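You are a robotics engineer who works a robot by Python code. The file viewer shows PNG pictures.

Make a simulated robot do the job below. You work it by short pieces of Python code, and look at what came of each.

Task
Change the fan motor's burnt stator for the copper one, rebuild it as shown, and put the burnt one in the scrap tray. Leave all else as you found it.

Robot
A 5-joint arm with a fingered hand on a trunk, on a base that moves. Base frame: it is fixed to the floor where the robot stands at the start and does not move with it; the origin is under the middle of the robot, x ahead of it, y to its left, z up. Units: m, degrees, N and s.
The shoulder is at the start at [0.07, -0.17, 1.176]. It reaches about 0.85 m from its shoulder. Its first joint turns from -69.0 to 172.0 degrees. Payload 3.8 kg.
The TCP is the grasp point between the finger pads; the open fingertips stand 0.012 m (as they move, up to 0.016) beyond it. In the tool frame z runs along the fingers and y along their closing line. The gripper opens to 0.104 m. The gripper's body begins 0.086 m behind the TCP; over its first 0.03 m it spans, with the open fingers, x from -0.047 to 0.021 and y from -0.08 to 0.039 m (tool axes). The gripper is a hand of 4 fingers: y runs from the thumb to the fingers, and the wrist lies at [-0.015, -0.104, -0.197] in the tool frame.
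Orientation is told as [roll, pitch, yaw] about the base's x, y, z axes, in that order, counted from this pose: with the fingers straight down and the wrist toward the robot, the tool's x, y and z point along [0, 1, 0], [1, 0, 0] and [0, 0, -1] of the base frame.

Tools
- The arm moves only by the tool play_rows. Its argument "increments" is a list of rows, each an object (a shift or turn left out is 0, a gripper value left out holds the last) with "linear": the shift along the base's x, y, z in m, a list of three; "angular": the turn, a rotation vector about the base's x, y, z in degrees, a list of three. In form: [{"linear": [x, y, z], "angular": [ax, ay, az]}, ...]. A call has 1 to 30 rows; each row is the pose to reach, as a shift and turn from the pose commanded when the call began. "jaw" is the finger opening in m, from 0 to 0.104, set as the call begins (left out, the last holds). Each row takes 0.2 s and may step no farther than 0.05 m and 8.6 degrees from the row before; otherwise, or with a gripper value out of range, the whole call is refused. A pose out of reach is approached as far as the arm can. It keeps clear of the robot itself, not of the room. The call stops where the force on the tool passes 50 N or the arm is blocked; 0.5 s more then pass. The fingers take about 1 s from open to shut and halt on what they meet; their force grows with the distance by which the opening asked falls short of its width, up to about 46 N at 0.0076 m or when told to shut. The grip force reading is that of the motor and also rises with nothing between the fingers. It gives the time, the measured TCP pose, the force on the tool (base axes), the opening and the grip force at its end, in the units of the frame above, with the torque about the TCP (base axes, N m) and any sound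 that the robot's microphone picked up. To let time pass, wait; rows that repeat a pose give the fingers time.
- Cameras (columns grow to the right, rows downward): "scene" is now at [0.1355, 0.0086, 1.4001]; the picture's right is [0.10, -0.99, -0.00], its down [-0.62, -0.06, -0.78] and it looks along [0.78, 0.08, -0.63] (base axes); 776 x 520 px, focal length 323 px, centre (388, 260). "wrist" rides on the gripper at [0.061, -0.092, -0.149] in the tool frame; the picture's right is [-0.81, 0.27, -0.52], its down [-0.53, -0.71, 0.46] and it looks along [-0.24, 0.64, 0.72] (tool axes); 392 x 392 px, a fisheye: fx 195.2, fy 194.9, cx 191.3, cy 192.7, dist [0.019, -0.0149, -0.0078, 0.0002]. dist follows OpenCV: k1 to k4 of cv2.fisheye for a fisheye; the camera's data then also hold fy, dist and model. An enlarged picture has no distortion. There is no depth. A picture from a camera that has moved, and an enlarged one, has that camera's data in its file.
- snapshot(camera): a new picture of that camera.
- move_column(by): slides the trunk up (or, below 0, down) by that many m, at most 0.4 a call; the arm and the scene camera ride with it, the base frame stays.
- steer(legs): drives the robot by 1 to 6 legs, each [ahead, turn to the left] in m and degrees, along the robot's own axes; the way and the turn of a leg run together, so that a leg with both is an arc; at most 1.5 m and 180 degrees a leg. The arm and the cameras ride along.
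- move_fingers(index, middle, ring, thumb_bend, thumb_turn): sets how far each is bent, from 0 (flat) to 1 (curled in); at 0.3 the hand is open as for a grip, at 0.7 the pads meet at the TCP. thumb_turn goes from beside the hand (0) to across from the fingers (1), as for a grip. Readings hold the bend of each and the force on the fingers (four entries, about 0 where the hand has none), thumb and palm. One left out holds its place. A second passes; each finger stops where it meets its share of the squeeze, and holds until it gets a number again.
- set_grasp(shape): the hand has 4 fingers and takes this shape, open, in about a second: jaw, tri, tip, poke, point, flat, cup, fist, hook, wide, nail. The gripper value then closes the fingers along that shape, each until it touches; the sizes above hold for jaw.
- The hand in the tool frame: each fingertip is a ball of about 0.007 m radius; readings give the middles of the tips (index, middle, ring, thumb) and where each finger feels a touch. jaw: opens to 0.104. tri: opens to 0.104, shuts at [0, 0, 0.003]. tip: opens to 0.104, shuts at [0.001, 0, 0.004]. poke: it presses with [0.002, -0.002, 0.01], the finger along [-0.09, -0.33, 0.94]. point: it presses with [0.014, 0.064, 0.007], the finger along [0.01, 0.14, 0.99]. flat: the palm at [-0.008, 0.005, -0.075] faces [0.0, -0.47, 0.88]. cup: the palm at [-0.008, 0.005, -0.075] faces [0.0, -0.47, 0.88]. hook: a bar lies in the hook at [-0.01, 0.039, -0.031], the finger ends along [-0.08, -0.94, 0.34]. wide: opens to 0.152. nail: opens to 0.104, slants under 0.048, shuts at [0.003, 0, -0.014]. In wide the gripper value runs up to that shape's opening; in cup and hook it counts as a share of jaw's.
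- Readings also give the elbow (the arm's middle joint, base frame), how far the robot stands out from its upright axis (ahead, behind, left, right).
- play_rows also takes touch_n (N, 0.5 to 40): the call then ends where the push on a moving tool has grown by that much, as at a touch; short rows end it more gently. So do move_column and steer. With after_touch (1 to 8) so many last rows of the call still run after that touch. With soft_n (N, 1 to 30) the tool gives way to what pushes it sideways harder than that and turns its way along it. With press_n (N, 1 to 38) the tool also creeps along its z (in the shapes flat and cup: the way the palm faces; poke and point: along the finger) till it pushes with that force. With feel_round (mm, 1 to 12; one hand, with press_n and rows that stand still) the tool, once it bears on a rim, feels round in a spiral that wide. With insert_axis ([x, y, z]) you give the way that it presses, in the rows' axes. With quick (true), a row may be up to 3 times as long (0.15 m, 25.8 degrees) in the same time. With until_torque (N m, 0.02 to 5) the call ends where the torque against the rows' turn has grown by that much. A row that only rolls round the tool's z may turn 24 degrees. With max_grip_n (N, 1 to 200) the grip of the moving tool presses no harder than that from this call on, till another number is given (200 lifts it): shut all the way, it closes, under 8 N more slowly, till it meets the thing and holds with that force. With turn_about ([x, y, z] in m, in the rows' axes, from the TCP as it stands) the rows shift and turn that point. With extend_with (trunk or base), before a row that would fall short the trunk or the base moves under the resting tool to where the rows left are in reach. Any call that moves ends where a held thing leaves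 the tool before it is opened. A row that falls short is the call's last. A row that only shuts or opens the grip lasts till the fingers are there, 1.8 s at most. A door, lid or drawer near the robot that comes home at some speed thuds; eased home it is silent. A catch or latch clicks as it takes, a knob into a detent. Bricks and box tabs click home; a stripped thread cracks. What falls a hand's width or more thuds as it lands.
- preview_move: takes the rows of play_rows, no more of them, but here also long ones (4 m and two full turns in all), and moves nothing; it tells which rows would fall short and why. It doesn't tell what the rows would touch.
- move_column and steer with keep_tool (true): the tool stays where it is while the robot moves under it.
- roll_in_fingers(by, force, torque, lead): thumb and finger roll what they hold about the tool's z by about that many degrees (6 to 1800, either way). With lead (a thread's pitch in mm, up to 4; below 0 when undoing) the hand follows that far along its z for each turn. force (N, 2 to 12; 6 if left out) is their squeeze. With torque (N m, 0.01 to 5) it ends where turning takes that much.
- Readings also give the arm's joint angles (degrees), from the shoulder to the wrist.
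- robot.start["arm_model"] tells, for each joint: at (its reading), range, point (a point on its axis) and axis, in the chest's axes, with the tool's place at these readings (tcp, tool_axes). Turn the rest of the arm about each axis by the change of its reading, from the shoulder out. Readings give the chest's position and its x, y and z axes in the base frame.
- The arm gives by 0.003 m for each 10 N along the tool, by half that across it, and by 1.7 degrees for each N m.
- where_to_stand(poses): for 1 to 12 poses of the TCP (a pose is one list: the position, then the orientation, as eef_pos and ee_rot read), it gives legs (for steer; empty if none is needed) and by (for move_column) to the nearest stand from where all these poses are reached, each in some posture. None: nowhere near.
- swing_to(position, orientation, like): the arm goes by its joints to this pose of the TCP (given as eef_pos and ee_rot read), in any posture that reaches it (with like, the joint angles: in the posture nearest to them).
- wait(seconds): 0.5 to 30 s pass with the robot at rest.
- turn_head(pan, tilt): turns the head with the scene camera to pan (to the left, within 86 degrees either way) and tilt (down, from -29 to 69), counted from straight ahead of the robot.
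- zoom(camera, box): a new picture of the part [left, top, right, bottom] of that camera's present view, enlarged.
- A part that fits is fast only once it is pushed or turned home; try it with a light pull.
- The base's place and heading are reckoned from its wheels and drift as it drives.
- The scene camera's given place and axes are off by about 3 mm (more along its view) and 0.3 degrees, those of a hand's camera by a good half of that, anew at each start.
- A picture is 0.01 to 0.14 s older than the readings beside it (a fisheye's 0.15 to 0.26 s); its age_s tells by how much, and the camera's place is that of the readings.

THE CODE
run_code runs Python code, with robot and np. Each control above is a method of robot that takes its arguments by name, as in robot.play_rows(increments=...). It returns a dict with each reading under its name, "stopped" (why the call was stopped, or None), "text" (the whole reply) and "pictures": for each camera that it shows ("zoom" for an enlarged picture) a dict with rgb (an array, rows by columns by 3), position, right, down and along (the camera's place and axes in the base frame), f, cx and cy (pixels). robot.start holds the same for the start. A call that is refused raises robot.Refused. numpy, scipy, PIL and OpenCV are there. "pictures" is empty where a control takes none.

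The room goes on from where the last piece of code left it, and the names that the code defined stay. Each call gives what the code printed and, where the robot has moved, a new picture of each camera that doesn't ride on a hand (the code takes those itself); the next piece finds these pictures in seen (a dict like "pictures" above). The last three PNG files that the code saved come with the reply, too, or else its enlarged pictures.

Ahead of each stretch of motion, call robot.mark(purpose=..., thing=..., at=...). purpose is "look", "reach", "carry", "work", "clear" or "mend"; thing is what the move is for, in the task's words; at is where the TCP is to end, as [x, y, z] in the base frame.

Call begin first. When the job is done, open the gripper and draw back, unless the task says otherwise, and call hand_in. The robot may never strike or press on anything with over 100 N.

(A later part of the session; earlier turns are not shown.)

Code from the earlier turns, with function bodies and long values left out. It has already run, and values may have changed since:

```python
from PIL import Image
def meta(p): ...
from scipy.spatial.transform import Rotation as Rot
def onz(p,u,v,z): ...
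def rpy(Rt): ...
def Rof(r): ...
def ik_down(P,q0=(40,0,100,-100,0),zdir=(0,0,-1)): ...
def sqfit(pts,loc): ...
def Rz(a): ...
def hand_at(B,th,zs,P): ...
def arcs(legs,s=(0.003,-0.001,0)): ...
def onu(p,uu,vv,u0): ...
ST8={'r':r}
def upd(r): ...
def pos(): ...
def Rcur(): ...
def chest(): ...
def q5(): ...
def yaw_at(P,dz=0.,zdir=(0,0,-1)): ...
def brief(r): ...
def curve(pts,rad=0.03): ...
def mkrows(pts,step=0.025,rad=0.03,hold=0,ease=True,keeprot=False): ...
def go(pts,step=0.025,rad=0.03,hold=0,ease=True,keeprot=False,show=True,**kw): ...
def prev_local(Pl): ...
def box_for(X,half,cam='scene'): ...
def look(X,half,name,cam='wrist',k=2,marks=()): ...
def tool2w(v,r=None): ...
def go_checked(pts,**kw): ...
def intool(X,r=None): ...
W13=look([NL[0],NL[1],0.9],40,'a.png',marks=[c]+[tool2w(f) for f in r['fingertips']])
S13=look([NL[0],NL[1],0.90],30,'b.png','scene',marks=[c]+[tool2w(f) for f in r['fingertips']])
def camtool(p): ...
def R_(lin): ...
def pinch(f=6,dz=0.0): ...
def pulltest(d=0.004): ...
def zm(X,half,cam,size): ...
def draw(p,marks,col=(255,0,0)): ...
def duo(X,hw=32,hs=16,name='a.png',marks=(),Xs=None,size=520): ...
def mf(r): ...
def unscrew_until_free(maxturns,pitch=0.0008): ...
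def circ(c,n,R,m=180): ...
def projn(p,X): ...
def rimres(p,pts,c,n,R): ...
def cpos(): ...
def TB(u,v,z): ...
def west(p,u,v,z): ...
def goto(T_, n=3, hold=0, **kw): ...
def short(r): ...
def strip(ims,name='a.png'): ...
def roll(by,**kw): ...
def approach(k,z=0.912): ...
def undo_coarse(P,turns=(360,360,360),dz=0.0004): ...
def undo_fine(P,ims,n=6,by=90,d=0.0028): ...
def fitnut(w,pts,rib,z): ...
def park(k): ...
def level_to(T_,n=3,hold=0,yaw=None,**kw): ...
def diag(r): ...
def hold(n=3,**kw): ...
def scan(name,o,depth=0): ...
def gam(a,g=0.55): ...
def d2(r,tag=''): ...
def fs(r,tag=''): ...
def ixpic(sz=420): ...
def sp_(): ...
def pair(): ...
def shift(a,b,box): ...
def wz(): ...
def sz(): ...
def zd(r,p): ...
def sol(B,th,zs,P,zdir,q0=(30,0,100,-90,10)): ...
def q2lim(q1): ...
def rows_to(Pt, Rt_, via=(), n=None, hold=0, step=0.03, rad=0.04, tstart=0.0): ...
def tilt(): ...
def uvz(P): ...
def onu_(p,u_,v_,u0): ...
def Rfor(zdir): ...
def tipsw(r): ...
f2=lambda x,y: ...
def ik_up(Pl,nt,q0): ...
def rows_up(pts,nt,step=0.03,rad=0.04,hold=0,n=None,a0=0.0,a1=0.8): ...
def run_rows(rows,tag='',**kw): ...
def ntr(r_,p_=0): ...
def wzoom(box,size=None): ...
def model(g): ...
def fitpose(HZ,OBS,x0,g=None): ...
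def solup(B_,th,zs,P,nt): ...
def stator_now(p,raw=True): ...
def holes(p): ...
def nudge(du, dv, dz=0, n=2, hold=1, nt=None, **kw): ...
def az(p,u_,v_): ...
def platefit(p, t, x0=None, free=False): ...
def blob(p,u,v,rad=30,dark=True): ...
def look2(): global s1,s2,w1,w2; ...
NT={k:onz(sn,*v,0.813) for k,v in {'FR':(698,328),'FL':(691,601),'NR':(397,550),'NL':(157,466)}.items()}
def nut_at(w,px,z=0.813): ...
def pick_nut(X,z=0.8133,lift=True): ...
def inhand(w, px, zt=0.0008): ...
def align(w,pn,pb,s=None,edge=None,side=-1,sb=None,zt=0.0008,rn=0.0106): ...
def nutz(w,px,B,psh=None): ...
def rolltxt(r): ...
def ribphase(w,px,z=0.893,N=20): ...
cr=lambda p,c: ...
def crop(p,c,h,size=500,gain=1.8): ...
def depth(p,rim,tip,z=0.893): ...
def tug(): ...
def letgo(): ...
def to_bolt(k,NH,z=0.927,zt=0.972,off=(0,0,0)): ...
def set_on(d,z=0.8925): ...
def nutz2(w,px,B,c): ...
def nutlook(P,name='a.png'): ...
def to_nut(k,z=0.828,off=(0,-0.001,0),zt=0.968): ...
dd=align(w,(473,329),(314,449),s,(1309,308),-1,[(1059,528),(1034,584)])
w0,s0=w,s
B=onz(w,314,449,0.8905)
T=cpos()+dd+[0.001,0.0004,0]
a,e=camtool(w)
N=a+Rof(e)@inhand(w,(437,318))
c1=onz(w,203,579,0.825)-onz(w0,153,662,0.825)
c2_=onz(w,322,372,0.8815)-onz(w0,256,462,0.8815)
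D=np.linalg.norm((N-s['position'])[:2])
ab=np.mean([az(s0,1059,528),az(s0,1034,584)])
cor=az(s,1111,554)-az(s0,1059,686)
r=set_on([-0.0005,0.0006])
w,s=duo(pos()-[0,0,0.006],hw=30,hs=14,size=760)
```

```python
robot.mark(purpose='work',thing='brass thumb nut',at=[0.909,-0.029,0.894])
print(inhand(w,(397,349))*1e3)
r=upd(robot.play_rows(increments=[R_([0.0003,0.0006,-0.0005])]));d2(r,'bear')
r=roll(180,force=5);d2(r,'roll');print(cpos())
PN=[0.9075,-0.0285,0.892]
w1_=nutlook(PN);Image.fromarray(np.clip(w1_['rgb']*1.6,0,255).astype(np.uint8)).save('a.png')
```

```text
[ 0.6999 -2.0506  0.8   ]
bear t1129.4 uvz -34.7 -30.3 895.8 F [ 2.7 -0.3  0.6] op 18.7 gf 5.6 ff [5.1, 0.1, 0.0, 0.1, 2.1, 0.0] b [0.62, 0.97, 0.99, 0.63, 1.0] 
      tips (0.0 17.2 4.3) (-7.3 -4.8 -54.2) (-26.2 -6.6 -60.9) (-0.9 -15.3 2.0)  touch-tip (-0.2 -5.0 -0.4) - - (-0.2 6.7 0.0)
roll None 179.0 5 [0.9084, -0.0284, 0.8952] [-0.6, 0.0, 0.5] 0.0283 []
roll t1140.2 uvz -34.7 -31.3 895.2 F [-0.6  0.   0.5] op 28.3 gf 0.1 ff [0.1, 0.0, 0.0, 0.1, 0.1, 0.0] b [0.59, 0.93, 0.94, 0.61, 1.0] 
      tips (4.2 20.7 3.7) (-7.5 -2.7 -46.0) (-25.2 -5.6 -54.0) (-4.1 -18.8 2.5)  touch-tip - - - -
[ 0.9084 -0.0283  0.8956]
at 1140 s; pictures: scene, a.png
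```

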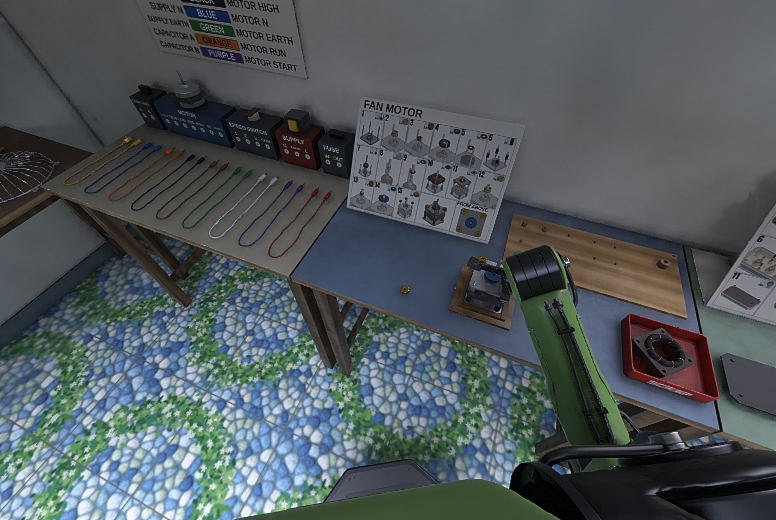

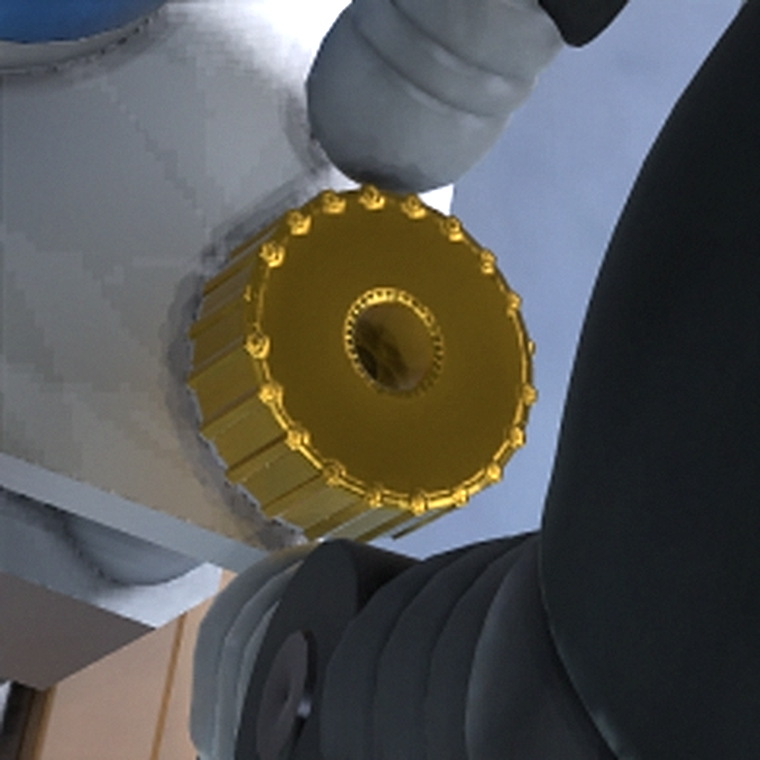

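```python
def recentre(w,px,ztop,zT):
    a,e=camtool(w);R=Rof(e);t=R.T@(onz(w,*px,ztop)-a);print('nut in tool',(t*1e3).round(1))
    d=R@np.array([t[0]+0.0003,t[1]+0.003,0])*0.8;d[2]=zT-cpos()[2]
    r=upd(robot.play_rows(increments=[R_(d)]));d2(r,'centre');print(d*1e3,cpos())
recentre(w1_,(395,344),0.8952,0.894)
r=roll(480,force=6);d2(r,'roll');print(cpos())
w2_=nutlook(PN);Image.fromarray(np.clip(w2_['rgb']*1.6,0,255).astype(np.uint8)).save('a.png')
```

```text
nut in tool [-0.1 -0.6  1.5]
centre t1140.7 uvz -33.6 -29.9 893.6 F [ 0.9 -0.4  0.4] op 29.3 gf 0.0 ff [0.1, 0.0, 0.0, 0.0, 0.0, 0.1] b [0.59, 0.93, 0.95, 0.59, 1.0] 
      tips (0.2 20.1 4.4) (-9.0 -3.6 -47.2) (-25.3 -6.7 -54.7) (0.3 -21.5 2.6)  touch-tip - - - -
[ 1.8624 -0.5165 -1.5506] [ 0.9099 -0.0287  0.8941]
roll None 479.0 12 [0.9095, -0.0292, 0.8947] [0.3, 0.1, -0.3] 0.0271 []
roll t1167.8 uvz -33.5 -31.9 894.7 F [ 0.5 -0.5  0.3] op 27.1 gf 0.0 ff [0.1, 0.0, 0.1, 0.0, 0.0, 0.0] b [0.61, 0.95, 0.98, 0.61, 1.0] 
      tips (5.1 18.3 3.1) (-8.5 -3.4 -50.6) (-26.3 -5.2 -60.4) (-3.3 -19.1 2.7)  touch-tip - - - -
[ 0.9098 -0.0294  0.8946]
at 1168 s; pictures: scene, a.png
```

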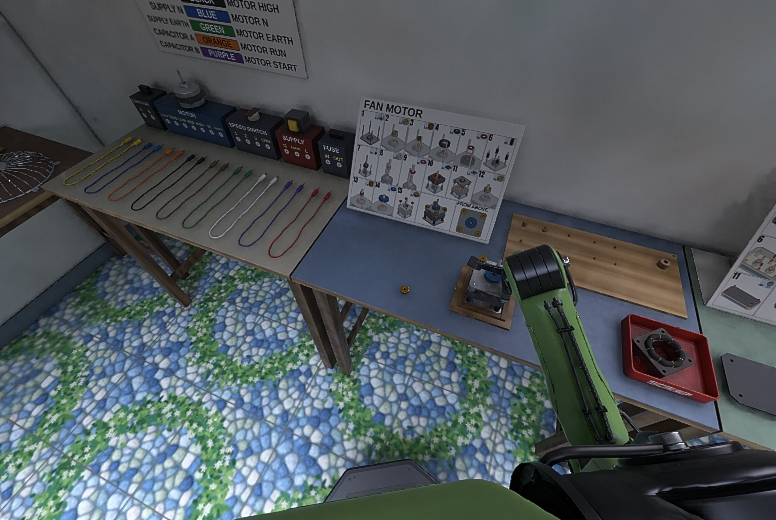

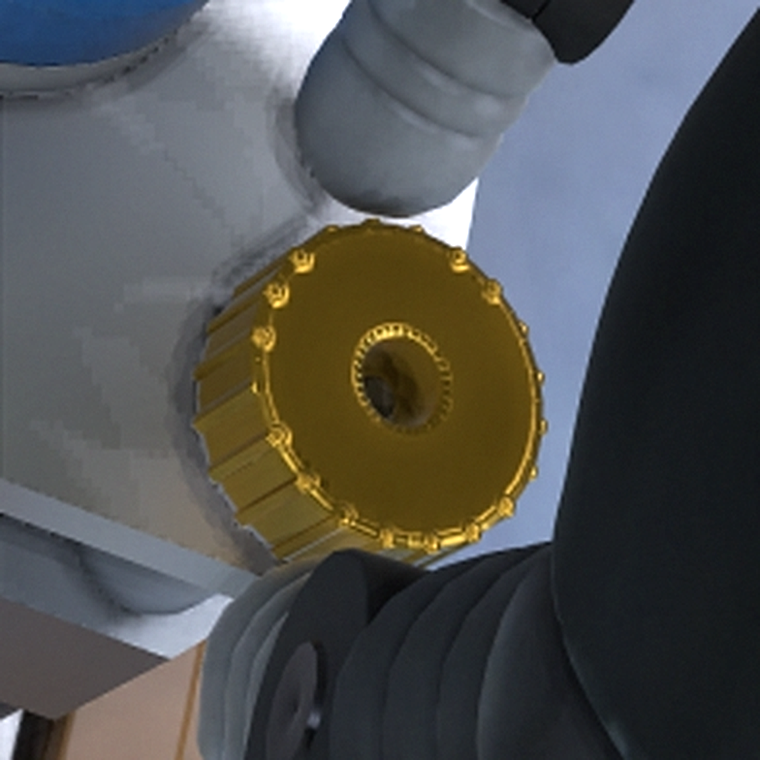

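```python
print(depth(w2_,(403,379),(372,396)))
r=upd(robot.play_rows(increments=[R_([0,0,-0.0008])]));d2(r,'lower');print(cpos())
r=roll(470,force=6);d2(r,'roll');print(cpos())
w3_=nutlook(PN);c3=crop(w3_,(396,384),70,760,2.0)
Image.fromarray(np.hstack([np.clip(w3_['rgb']*1.6,0,255).astype(np.uint8),c3['rgb']])).save('a.png')
```

```text
(np.float64(3.95), np.float64(0.11))
lower t1168.3 uvz -33.9 -31.6 892.4 F [-0.4  0.   1.1] op 27.2 gf 0.0 ff [0.0, 0.0, 0.0, 0.0, 0.0, 0.0] b [0.6, 0.93, 0.95, 0.59, 1.0] 
      tips (0.0 19.5 4.3) (-8.7 -4.7 -46.5) (-24.7 -6.9 -56.7) (-0.1 -20.1 3.9)  touch-tip - - - -
[ 0.9103 -0.0288  0.8931]
roll None 474.0 12 [0.9091, -0.0287, 0.8924] [-0.3, 0.2, -0.1] 0.0234 []
roll t1194.7 uvz -33.9 -31.5 892.4 F [ 0.3 -0.4  0.1] op 23.4 gf 0.1 ff [0.0, 0.0, 0.0, 0.0, 0.0, 0.0] b [0.62, 0.94, 0.97, 0.63, 1.0] 
      tips (7.0 16.9 5.1) (-8.3 -3.5 -49.1) (-25.2 -5.9 -58.1) (-7.5 -19.3 2.4)  touch-tip - - - -
[ 0.9103 -0.0287  0.8931]
at 1195 s; pictures: scene, a.png
```

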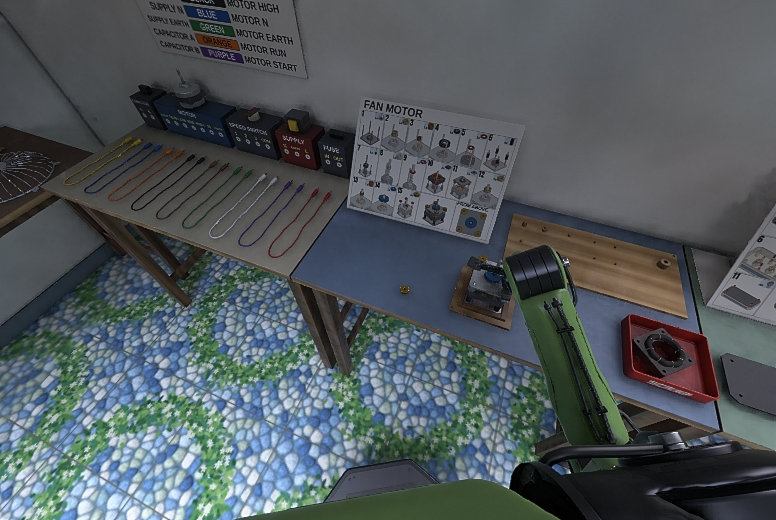

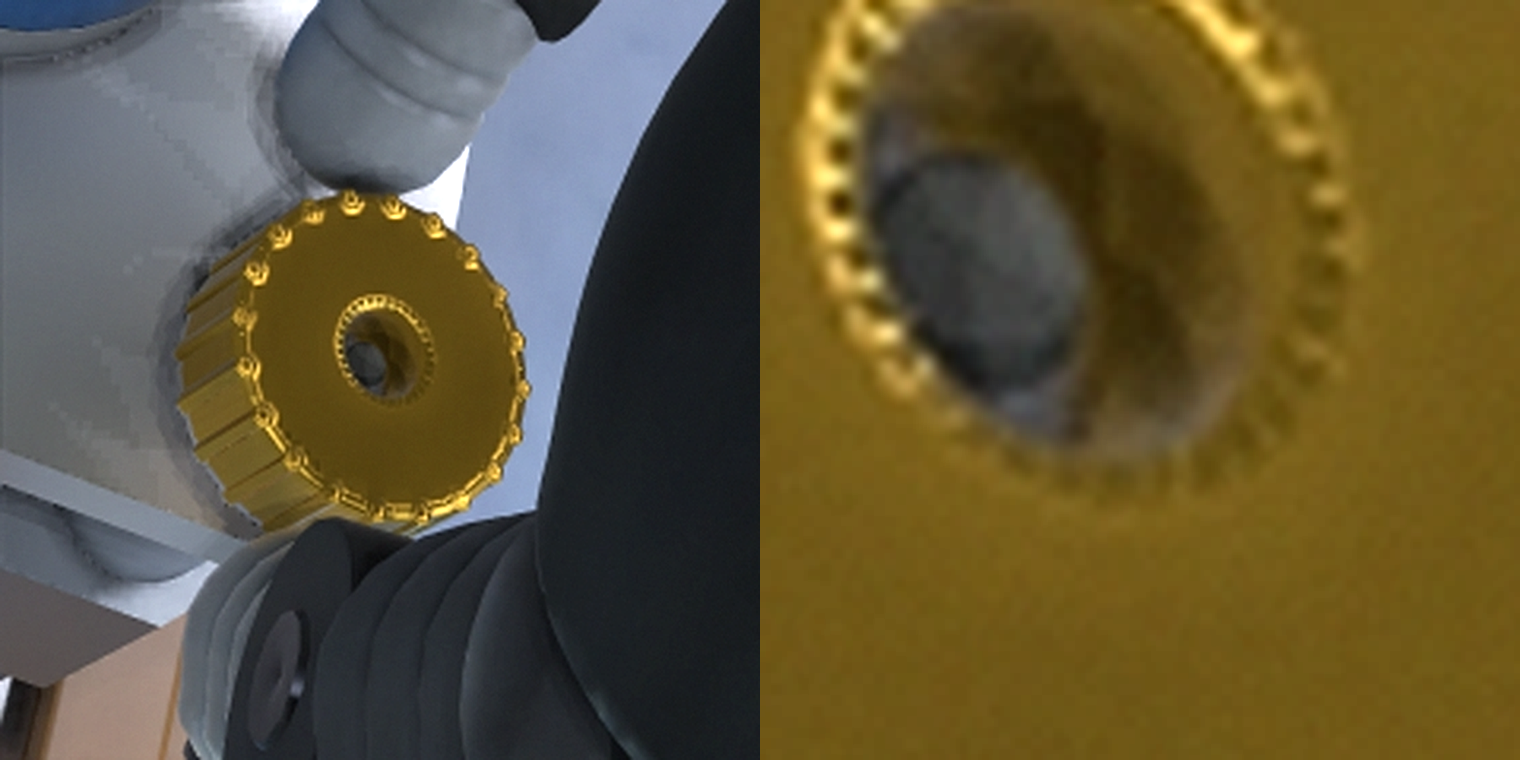

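```python
print(depth(c3,(322,205),(220,268)))
r=roll(310,force=7);d2(r,'roll');print(cpos())
w4_=nutlook(PN);c4=crop(w4_,(380,352),70,760,2.0);print(ribphase(w4_,(380,352)))
Image.fromarray(np.hstack([np.clip(w4_['rgb']*1.6,0,255).astype(np.uint8),c4['rgb']])).save('a.png')
```

```text
(np.float64(2.44), np.float64(0.0))
roll None 312.0 10 [0.9089, -0.029, 0.8924] [-0.6, 1.0, 0.4] 0.0219 []
roll t1217.5 uvz -34.1 -31.8 892.4 F [-0.8 -0.2  0.1] op 21.9 gf 0.0 ff [0.1, 0.0, 0.1, 0.1, 0.0, 0.0] b [0.62, 0.95, 0.97, 0.65, 1.0] 
      tips (8.1 17.3 3.9) (-8.9 -2.9 -51.2) (-25.2 -6.0 -58.4) (-6.7 -17.7 3.0)  touch-tip - - - -
[ 0.9101 -0.0289  0.8931]
(1.45, 20, 4156)
at 1218 s; pictures: scene, a.png
```

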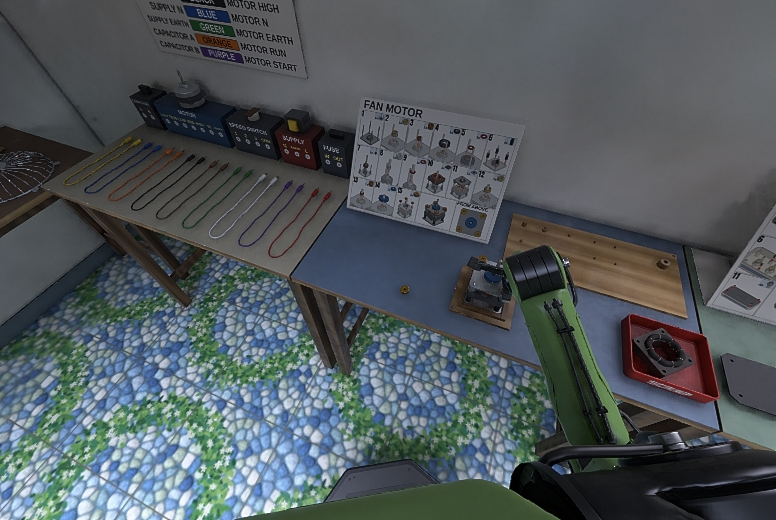

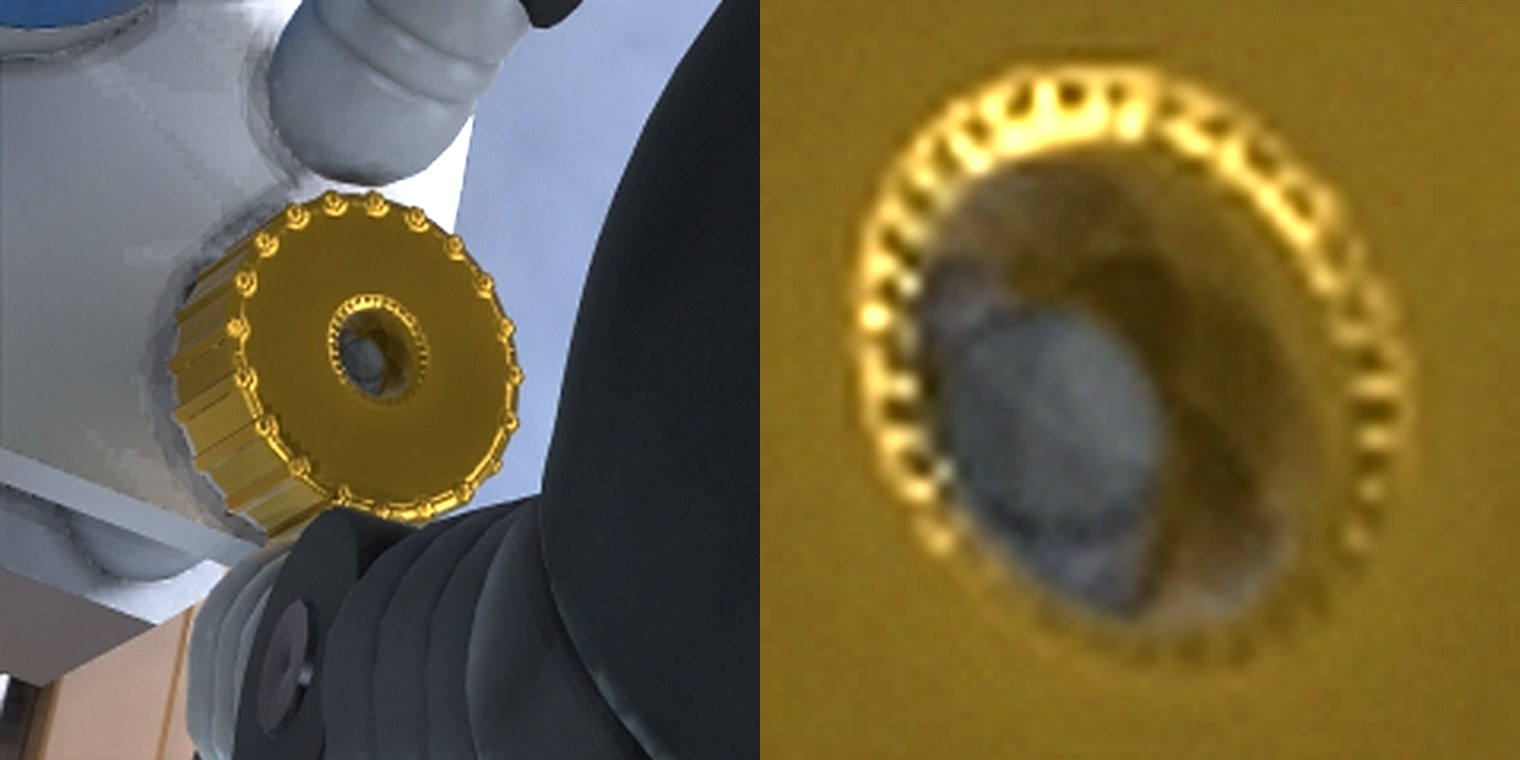

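```python
print(depth(c4,(375,371),(292,429)),ribphase(w4_,(379,350)))
r=roll(45,force=8);d2(r,'roll')
w5_=nutlook(PN);print(ribphase(w5_,(379,350)))
r=upd(robot.play_rows(increments=[R_([0,0,0])]*2,jaw=0.0,max_grip_n=8));d2(r,'pinch')
r=pulltest(0.0025);d2(r,'pull')
w6_=nutlook(PN)
Image.fromarray(np.clip(np.hstack([w5_['rgb'],w6_['rgb']])*1.6,0,255).astype(np.uint8)).save('a.png')
```

```text
(np.float64(2.06), np.float64(0.06)) (1.34, 20, 3594)
roll None 44.0 2 [0.9088, -0.0287, 0.8927] [0.4, 0.6, -0.3] 0.0169 []
roll t1224.8 uvz -34.2 -31.5 892.7 F [-0.9  0.3  0.3] op 16.9 gf 0.1 ff [0.0, 0.1, 0.0, 0.0, 0.1, 0.1] b [0.62, 0.95, 0.98, 0.65, 1.0] 
      tips (4.9 17.1 6.3) (-8.9 -2.9 -51.2) (-25.5 -5.5 -59.8) (-4.7 -18.3 4.1)  touch-tip - - - -
(13.52, 20, 3221)
pinch t1226.4 uvz -33.7 -31.1 892.6 F [-1.   0.6  0.2] op 16.9 gf 8.2 ff [6.2, 0.0, 0.0, 0.1, 7.9, 0.0] b [0.64, 0.98, 1.0, 0.64, 1.0] 
      tips (0.4 15.3 3.9) (-7.3 -3.7 -54.4) (-25.0 -6.1 -63.1) (0.2 -16.0 3.7)  touch-tip (0.2 -5.2 0.0) - - (-1.9 6.5 -1.6)
pull t1227.8 uvz -33.5 -30.4 894.5 F [-1.   0.9 -3.5] op 15.3 gf 7.8 ff [5.8, 0.0, 0.0, 0.1, 7.1, 0.0] b [0.64, 1.0, 1.0, 0.65, 1.0] 
      tips (0.3 15.0 4.6) (-7.7 -1.9 -59.6) (-25.1 -4.5 -64.5) (0.2 -16.0 3.7)  touch-tip (-0.4 -5.5 -0.6) - - (-2.1 6.4 -0.8)
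at 1228 s; pictures: scene, a.png
```

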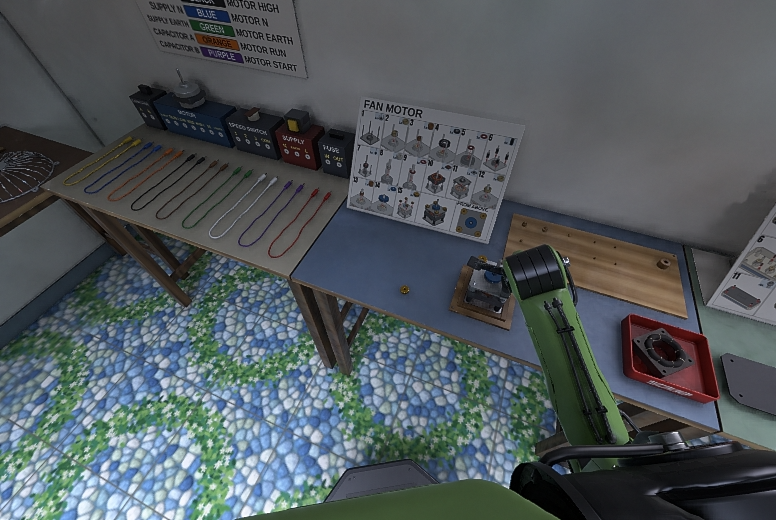

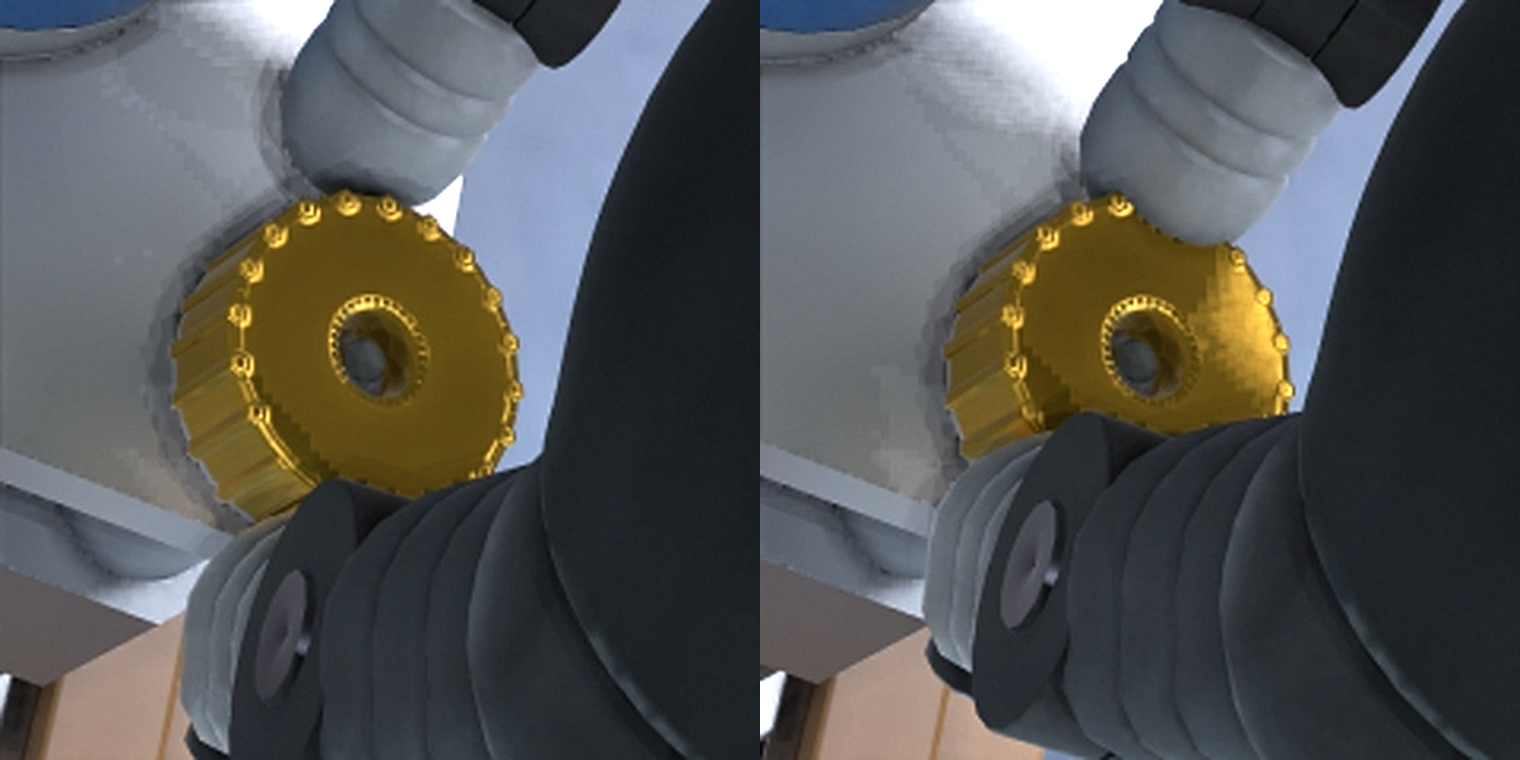

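```python
c,Rch=chest();print(c)
for z in (0.8135,0.9,0.97):
    q,yw,e,Pl=hand_at(c[:2],19.8,c[2],[0.9214,0.187,z]);print('table',z,q.round(1),round(yw,1),round(e,3),q2lim(q[0]))
for th in (0,1,3,5):
  for zs in (1.19,1.22,1.26):
    for z in (0.894,0.93,0.97):
        q,yw,e,Pl=hand_at(c[:2],th,zs,[0.922,0.036,z])
        R=Rof([0,0,yw]);t=R.T@np.array([0.0265,-0.0385,0])
        print(th,zs,z,q.round(1),'yaw',round(yw,1),round(e,3),'lim',round(q2lim(q[0]),1),'shaft in tool',(t[:2]*1e3).round(0))
print(W13['position'],S13['position'])
```

```text
[0.3795 0.1087 1.2609]
table 0.8135 [ 10.5  -5.5 101.1 -75.   -8.9] 28.0 0.0 -8.13232210627809
table 0.9 [ 16.5  -6.  111.6 -91.7  -9.6] 29.3 0.0 -9.785014079768402
table 0.97 [  24.2   -6.3  117.  -104.8   -9.6] 30.1 0.0 -11.804426645725087
0 1.19 0.894 [  24.9  -11.2  113.5 -103.   -17. ] yaw 18.5 0.0 lim -12.0 shaft in tool [-45.  13.]
0 1.19 0.93 [  29.5  -11.4  115.2 -109.3  -16.6] yaw 19.0 0.0 lim -13.1 shaft in tool [-45.  12.]
0 1.19 0.97 [  34.5  -11.5  116.7 -115.   -15.5] yaw 19.0 0.156 lim -14.6 shaft in tool [-45.  13.]
0 1.22 0.894 [ 21.5 -11.  111.5 -97.6 -17.2] yaw 17.9 0.0 lim -11.1 shaft in tool [-45.  13.]
0 1.22 0.93 [  25.6  -11.2  113.8 -104.1  -17. ] yaw 18.6 0.0 lim -12.2 shaft in tool [-45.  13.]
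0 1.22 0.97 [  30.8  -11.4  115.5 -111.   -16.4] yaw 19.1 0.0 lim -13.5 shaft in tool [-45.  12.]
0 1.26 0.894 [ 17.6 -10.7 108.1 -90.2 -17.1] yaw 17.0 0.0 lim -10.1 shaft in tool [-45.  14.]
0 1.26 0.93 [ 21.1 -11.  111.2 -96.9 -17.2] yaw 17.9 0.0 lim -11.0 shaft in tool [-45.  13.]
0 1.26 0.97 [  25.6  -11.2  113.8 -104.1  -17. ] yaw 18.6 0.0 lim -12.2 shaft in tool [-45.  13.]
1 1.19 0.894 [  24.6  -10.   114.3 -103.2  -15.2] yaw 17.4 0.0 lim -11.9 shaft in tool [-45.  14.]
1 1.19 0.93 [  29.2  -10.1  116.  -109.5  -14.8] yaw 17.9 0.0 lim -13.0 shaft in tool [-45.  13.]
1 1.19 0.97 [  34.1  -10.3  117.8 -115.   -13.8] yaw 17.7 0.214 lim -14.4 shaft in tool [-45.  14.]
1 1.22 0.894 [ 21.2  -9.8 112.3 -97.8 -15.3] yaw 16.9 0.0 lim -11.0 shaft in tool [-45.  14.]
1 1.22 0.93 [  25.3  -10.   114.7 -104.3  -15.2] yaw 17.5 0.0 lim -12.1 shaft in tool [-45.  14.]
1 1.22 0.97 [  30.5  -10.2  116.4 -111.2  -14.6] yaw 18.0 0.0 lim -13.4 shaft in tool [-45.  13.]
1 1.26 0.894 [ 17.2  -9.5 108.9 -90.3 -15.2] yaw 16.1 0.0 lim -10.0 shaft in tool [-44.  15.]
1 1.26 0.93 [ 20.7  -9.8 112.  -97.  -15.3] yaw 16.8 0.0 lim -10.9 shaft in tool [-45.  14.]
1 1.26 0.97 [  25.3  -10.   114.7 -104.3  -15.2] yaw 17.5 0.0 lim -12.1 shaft in tool [-45.  14.]
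3 1.19 0.894 [  23.9   -7.5  116.  -103.6  -11.5] yaw 15.3 0.0 lim -11.7 shaft in tool [-44.  15.]
3 1.19 0.93 [  28.6   -7.6  117.7 -110.   -11.2] yaw 15.6 0.0 lim -12.9 shaft in tool [-44.  15.]
3 1.19 0.97 [  33.1   -7.7  119.9 -115.   -10.3] yaw 15.3 0.334 lim -14.2 shaft in tool [-44.  15.]
3 1.22 0.894 [ 20.4  -7.4 114.  -98.1 -11.5] yaw 14.9 0.0 lim -10.8 shaft in tool [-44.  16.]
3 1.22 0.93 [  24.6   -7.5  116.3 -104.7  -11.4] yaw 15.3 0.0 lim -11.9 shaft in tool [-44.  15.]
3 1.22 0.97 [  29.9   -7.6  118.1 -111.8  -11. ] yaw 15.7 0.0 lim -13.3 shaft in tool [-44.  15.]
3 1.26 0.894 [ 16.4  -7.2 110.4 -90.6 -11.4] yaw 14.2 0.0 lim -9.8 shaft in tool [-44.  16.]
3 1.26 0.93 [ 20.   -7.4 113.6 -97.4 -11.5] yaw 14.8 0.0 lim -10.7 shaft in tool [-44.  16.]
3 1.26 0.97 [  24.6   -7.5  116.3 -104.7  -11.4] yaw 15.3 0.0 lim -11.9 shaft in tool [-44.  15.]
5 1.19 0.894 [  23.2   -5.   117.6 -104.1   -7.6] yaw 13.0 0.0 lim -11.5 shaft in tool [-43.  17.]
5 1.19 0.93 [  27.9   -5.   119.4 -110.6   -7.4] yaw 13.3 0.0 lim -12.7 shaft in tool [-44.  17.]
5 1.19 0.97 [  32.1   -5.1  122.  -115.    -6.8] yaw 13.0 0.46 lim -13.9 shaft in tool [-43.  17.]
5 1.22 0.894 [ 19.7  -4.9 115.5 -98.5  -7.6] yaw 12.8 0.0 lim -10.6 shaft in tool [-43.  17.]
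5 1.22 0.93 [  23.9   -5.   117.9 -105.2   -7.6] yaw 13.1 0.0 lim -11.7 shaft in tool [-43.  17.]
5 1.22 0.97 [  29.3   -5.   119.7 -112.4   -7.3] yaw 13.3 0.0 lim -13.1 shaft in tool [-44.  17.]
5 1.26 0.894 [ 15.6  -4.7 112.  -90.9  -7.6] yaw 12.3 0.0 lim -9.5 shaft in tool [-43.  18.]
5 1.26 0.93 [ 19.2  -4.9 115.2 -97.7  -7.6] yaw 12.7 0.0 lim -10.5 shaft in tool [-43.  17.]
5 1.26 0.97 [  23.9   -5.   117.9 -105.2   -7.6] yaw 13.1 0.0 lim -11.7 shaft in tool [-43.  17.]
[0.8149 0.0615 1.0419] [0.5032 0.0993 1.3964]
at 1228 s; pictures: none, as the robot has not moved
```

```python
r=letgo();d2(r,'let go')
w,s=to_nut('NL',off=(0.0003,-0.002,0),zt=0.968)
```

```text
let go t1230.6 uvz -34.2 -28.9 907.4 F [-0.8  0.4  0.7] op 35.3 gf 0.1 ff [0.0, 0.1, 0.0, 0.1, 0.0, 0.0] b [0.56, 0.93, 0.95, 0.55, 1.0] 
      tips (0.0 24.2 4.0) (-8.1 -3.3 -47.0) (-25.3 -6.9 -56.8) (0.4 -24.8 2.2)  touch-tip - - - -
PREVIEW would fall short: row 5, 6 (row 5: the arm can't take that pose from this posture; short by 0.006 m and 3.0 degrees; another posture of the arm reaches the last pose; with extend_with the robot looks for a place from which the rows are in reach)
Traceback (most recent call last):
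  File "code249", line 2, in <module>
    w,s=to_nut('NL',off=(0.0003,-0.002,0),zt=0.968)
        ~~~~~~^^^^^^^^^^^^^^^^^^^^^^^^^^^^^^^^^^^^^
  File "code237", line 6, in to_nut
    r=go_checked([[p0[0],p0[1],zt],[mid[0],mid[1],zt],[Q[0],Q[1],0.90],[Q[0],Q[1],z]],step=0.032,rad=0.03,hold=2,show=False,jaw=0.034);d2(r,'over nut');print(r['ee_rot'])
  File "code19", line 8, in go_checked
    print('PREVIEW',t);raise RuntimeError('short')
                       ^^^^^^^^^^^^^^^^^^^^^^^^^^^
RuntimeError: short
at 1231 s; pictures: scene
```

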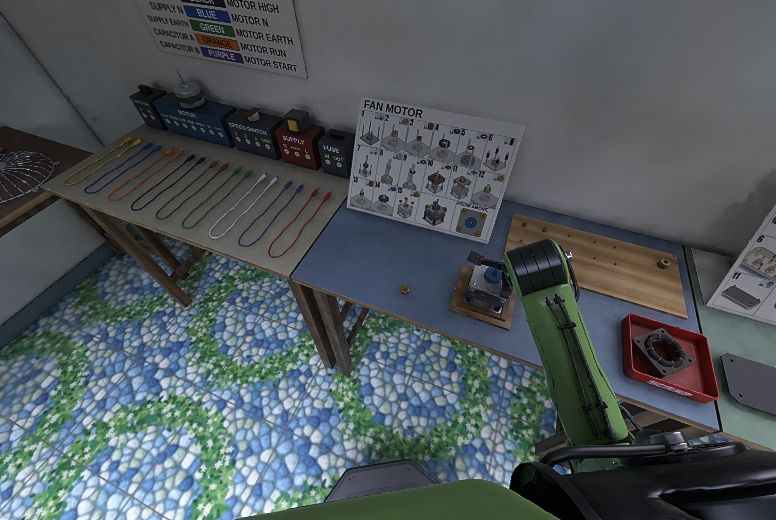

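```python
p0=pos();Q=NT['NL']+[0.0003,-0.002,0]
for zt,dx in ((0.968,0),(0.96,0),(0.968,0.01),(0.965,0.015)):
    mid=p0+(Q-p0)*0.6
    pts=[[p0[0]+dx/2,p0[1],zt],[mid[0]+dx,mid[1],zt],[Q[0],Q[1],0.90],[Q[0],Q[1],0.828]]
    rows=mkrows(pts,step=0.032,rad=0.03,hold=2)
    print(zt,dx,robot.preview_move(increments=rows)['text'].split('\n')[0][:150])
    for i in (3,4,5,6): P=p0+rows[i]['linear'];print('   ',P.round(3),yaw_at(P)[1].round(1))
```

```text
0.968 0 would fall short: row 5, 6 (row 5: the arm can't take that pose from this posture; short by 0.006 m and 3.0 degrees; another posture of the arm reache
    [ 0.911 -0.001  0.968] [  14.5   21.2  130.  -114.    35.6]
    [0.912 0.026 0.968] [  15.7   17.   129.4 -112.1   27.9]
    [0.914 0.055 0.968] [  17.    12.4  128.3 -110.4   20. ]
    [0.916 0.085 0.967] [  18.3    7.8  126.5 -108.6   12.3]
0.96 0 would fall short: row 5, 6 (row 5: the arm can't take that pose from this posture; short by 0.007 m and 3.0 degrees; another posture of the arm reache
    [0.911 0.011 0.96 ] [  13.8   19.3  129.3 -111.4   32.3]
    [0.913 0.04  0.96 ] [  15.1   14.8  128.5 -109.6   24.2]
    [0.915 0.07  0.96 ] [  16.6   10.1  127.  -107.9   16.1]
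    [0.917 0.101 0.955] [  17.6    5.4  124.5 -105.5    8.5]
0.968 0.01 would fall short: row 5, 6 (row 5: the arm can't take that pose from this posture; short by 0.006 m and 3.0 degrees; another posture of the arm reache
    [ 0.917 -0.001  0.968] [  15.2   21.3  128.7 -113.5   35.5]
    [0.919 0.026 0.968] [  16.5   17.1  128.  -111.5   27.9]
    [0.922 0.055 0.968] [  17.9   12.7  126.6 -109.7   20.2]
    [0.925 0.085 0.967] [  19.4    8.1  124.6 -107.9   12.8]
0.965 0.015 would fall short: row 5, 6 (row 5: the arm can't take that pose from this posture; short by 0.006 m and 3.0 degrees; another posture of the arm reache
    [0.92  0.001 0.965] [  15.2   21.   127.9 -112.5   35. ]
    [0.923 0.027 0.965] [  16.5   16.9  127.  -110.5   27.6]
    [0.926 0.056 0.965] [  18.    12.6  125.5 -108.7   20.1]
    [0.93  0.086 0.964] [  19.5    8.2  123.4 -106.9   12.9]
at 1231 s; pictures: scene
```

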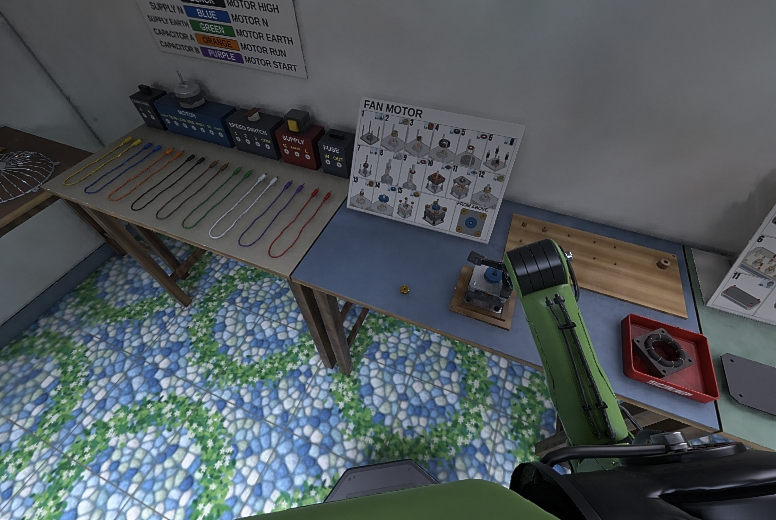

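```python
zt=0.965;mid=p0+(Q-p0)*0.6
pts=[[p0[0],p0[1],zt],[mid[0],mid[1],zt],[Q[0],Q[1],0.90],[Q[0],Q[1],0.828]]
robot.mark(purpose='reach',thing='brass thumb nut',at=[Q[0],Q[1],0.8135])
r=go_checked(pts,step=0.026,rad=0.03,hold=2,show=False,jaw=0.034);d2(r,'over nut');print(r['ee_rot'])
w,s=duo(NT['NL'],hw=34,hs=14,size=700,marks=[cpos()*[1,1,0]+[0,0,0.813]])
```

```text
PREVIEW would fall short: row 5, 6 (row 5: the arm can't take that pose from this posture; short by 0.007 m and 3.0 degrees; another posture of the arm reaches the last pose; with extend_with the robot looks for a place from which the rows are in reach)
Traceback (most recent call last):
  File "code251", line 4, in <module>
    r=go_checked(pts,step=0.026,rad=0.03,hold=2,show=False,jaw=0.034);d2(r,'over nut');print(r['ee_rot'])
  File "code19", line 8, in go_checked
    print('PREVIEW',t);raise RuntimeError('short')
                       ^^^^^^^^^^^^^^^^^^^^^^^^^^^
RuntimeError: short
at 1231 s; pictures: scene
```

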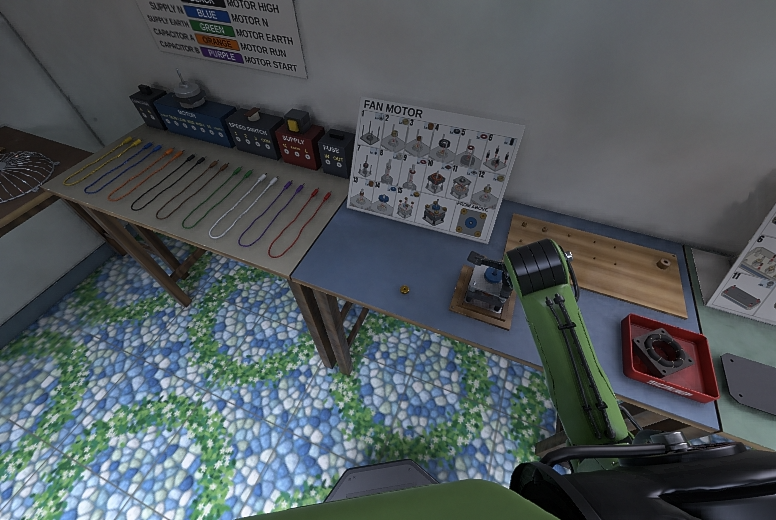

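```python
rows=mkrows(pts,step=0.032,rad=0.03,hold=2)
print(ST8['r']['ee_rot'],yaw_at(pos())[0],ST8['r']['joint angles'])
for i,rw in enumerate(rows): print(i+1,np.round(rw['linear'],3),np.round(rw['angular'],1))
def withyaw(rows,dy):
    return [{'linear':rw['linear'],'angular':[float(x) for x in (Rot.from_euler('z',dy*min(1,(i+1)/3),degrees=True)*Rot.from_rotvec(rw['angular'],degrees=True)).as_rotvec(degrees=True)]} for i,rw in enumerate(rows)]
for dy in (-4,-3,-2,-1,0,1,2,3,4):
    print(dy,robot.preview_move(increments=withyaw(rows,dy))['text'].split('\n')[0][:150])
```

```text
[0.0, -0.1, -19.8] [  0.0005   0.0001 -19.3421] [4.9, 24.7, 0.0, 125.4, 0.0, -102.0, 43.8]
1 [0.    0.    0.012] [ 0.   0.1 -0.4]
2 [0.    0.    0.029] [ 0.   0.1 -1.6]
3 [0.    0.006 0.048] [ 0.   0.1 -1.1]
4 [0.002 0.027 0.057] [0.  0.1 4.9]
5 [0.003 0.054 0.058] [ 0.   0.1 12.5]
6 [0.005 0.083 0.058] [ 0.   0.1 20. ]
7 [0.007 0.112 0.057] [ 0.   0.1 27.4]
8 [0.008 0.14  0.047] [ 0.   0.1 34.2]
9 [0.01  0.165 0.03 ] [ 0.   0.1 39.6]
10 [0.011 0.187 0.012] [-0.   0.1 44.2]
11 [ 0.012  0.206 -0.007] [-0.   0.1 47.6]
12 [ 0.012  0.213 -0.03 ] [-0.   0.1 48.7]
13 [ 0.012  0.213 -0.051] [-0.   0.1 48.4]
14 [ 0.012  0.213 -0.067] [-0.   0.1 48.2]
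15 [ 0.012  0.213 -0.079] [-0.   0.1 48. ]
16 [ 0.012  0.213 -0.079] [-0.   0.1 48. ]
17 [ 0.012  0.213 -0.079] [-0.   0.1 48. ]
-4 would fall short: row 3, 4, 7, 8, 9, 10, 11, 12, 13, 14, 15, 16, 17 (row 3: the arm can't take that pose from this posture; short by 0.01 m and 1.0 de
-3 every row is in reach
-2 every row is in reach
-1 every row is in reach
0 would fall short: row 5, 6 (row 5: the arm can't take that pose from this posture; short by 0.006 m and 3.0 degrees; another posture of the arm reache
1 would fall short: row 2, 4, 5, 6, 7, 8, 9, 10, 11, 12, 13 (row 2: the arm can't take that pose from this posture; short by 0.009 m and 1.0 degrees; th
2 would fall short: row 2, 3, 4, 5, 6, 7, 8, 9, 10, 11, 12, 13, 14, 15, 16, 17 (row 2: the arm can't take that pose from this posture; short by 0.018 m 
3 would fall short: row 1, 2, 3, 4, 5, 6, 7, 8, 9, 10, 11, 12, 13, 14, 15, 16, 17 (row 1: the arm can't take that pose from this posture; short by 0.011
4 would fall short: row 1, 2, 3, 4, 5, 6, 7, 8, 9, 10, 11, 12, 13, 14, 15, 16, 17 (row 1: the arm can't take that pose from this posture; short by 0.011
at 1231 s; pictures: scene
```

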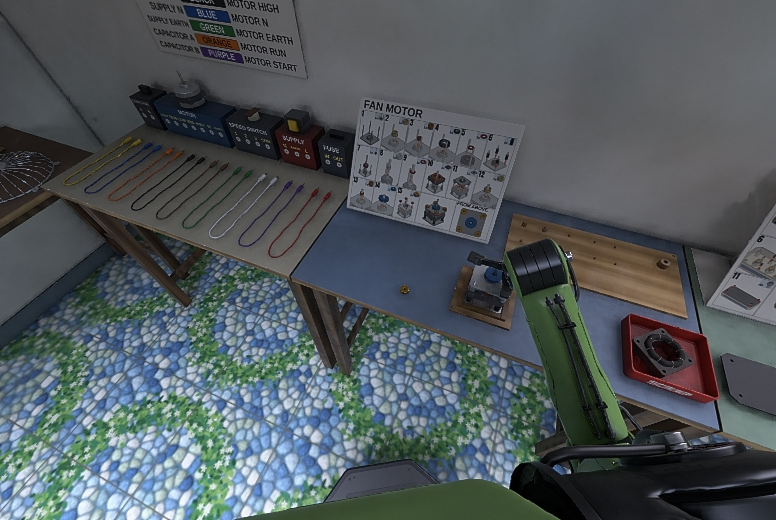

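```python
robot.mark(purpose='reach',thing='brass thumb nut',at=[Q[0],Q[1],0.8135])
r=run_rows(withyaw(rows,-2),'over nut');print(r['ee_rot'],r['eef_pos'])
w,s=duo(NT['NL'],hw=34,hs=14,size=700,marks=[cpos()*[1,1,0]+[0,0,0.813]])
```

```text
over nut t1234.3 uvz -61.0 180.8 825.9 F [-0.3  0.4 -0.4] op 35.3 gf 0.2 ff [0.0, 0.0, 0.1, 0.1, 0.0, 0.0] b [0.56, 0.93, 0.95, 0.55, 1.0] 
      tips (0.0 24.2 4.0) (-8.1 -3.3 -47.0) (-25.3 -6.9 -56.8) (0.4 -24.8 2.2)  touch-tip - - - -
[0.4, 0.0, 27.0] [0.9208, 0.185, 0.8259]
at 1234 s; pictures: scene, a.png
```

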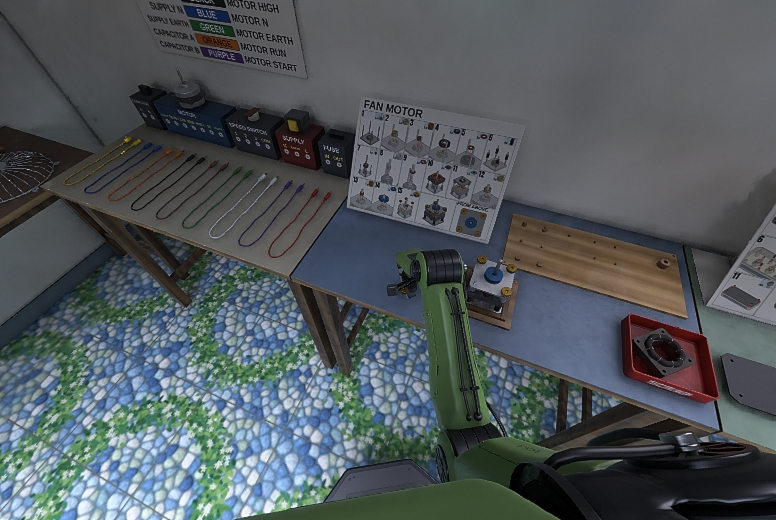

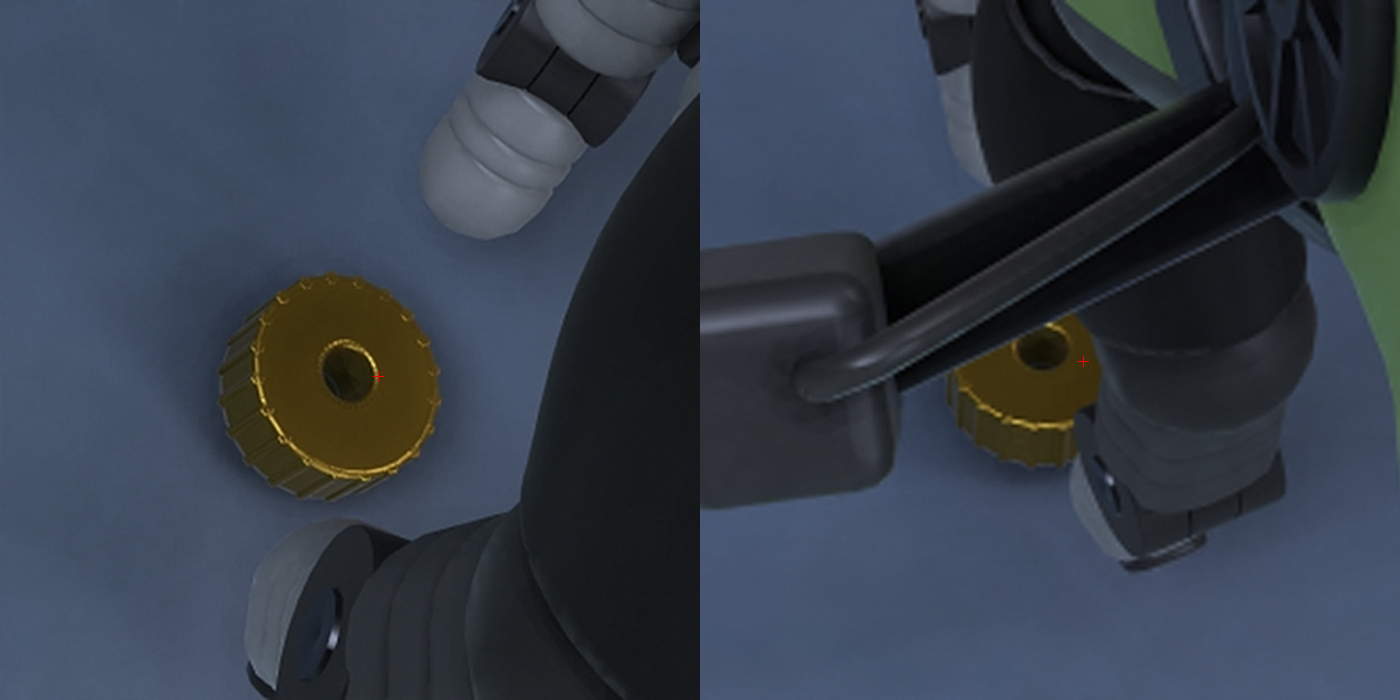

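```python
X=nut_at(w,(348,373))
r=pick_nut(X+[0.0003,-0.0004,0])
w,s=duo(pos(),hw=30,hs=14,size=700)
```

```text
nut [0.9203 0.1873 0.813 ] cam tcp [0.9204 0.184  0.828 ] cpos [0.9206 0.1845 0.8265] in tool mm [ 2.9  1.4 15. ]
down t1235.8 uvz -61.5 185.2 815.7 F [-0.5  0.3 -0.1] op 35.3 gf 0.0 ff [0.0, 0.0, 0.0, 0.0, 0.0, 0.0] b [0.56, 0.93, 0.95, 0.55, 1.0] 
      tips (0.0 24.2 4.0) (-8.1 -3.3 -47.0) (-25.3 -6.9 -56.8) (0.4 -24.8 2.2)  touch-tip - - - -
pinch t1237.7 uvz -61.4 185.0 815.7 F [0.2 0.1 0.2] op 14.6 gf 6.0 ff [5.2, 0.1, 0.1, 0.0, 5.2, 0.0] b [0.65, 0.97, 1.0, 0.62, 1.0] 
      tips (1.6 12.2 3.9) (-7.6 -3.8 -54.0) (-25.7 -6.8 -62.1) (0.2 -18.3 2.7)  touch-tip (-2.2 -5.9 0.0) - - (0.7 6.7 2.3)
at 1238 s; pictures: scene, a.png
```

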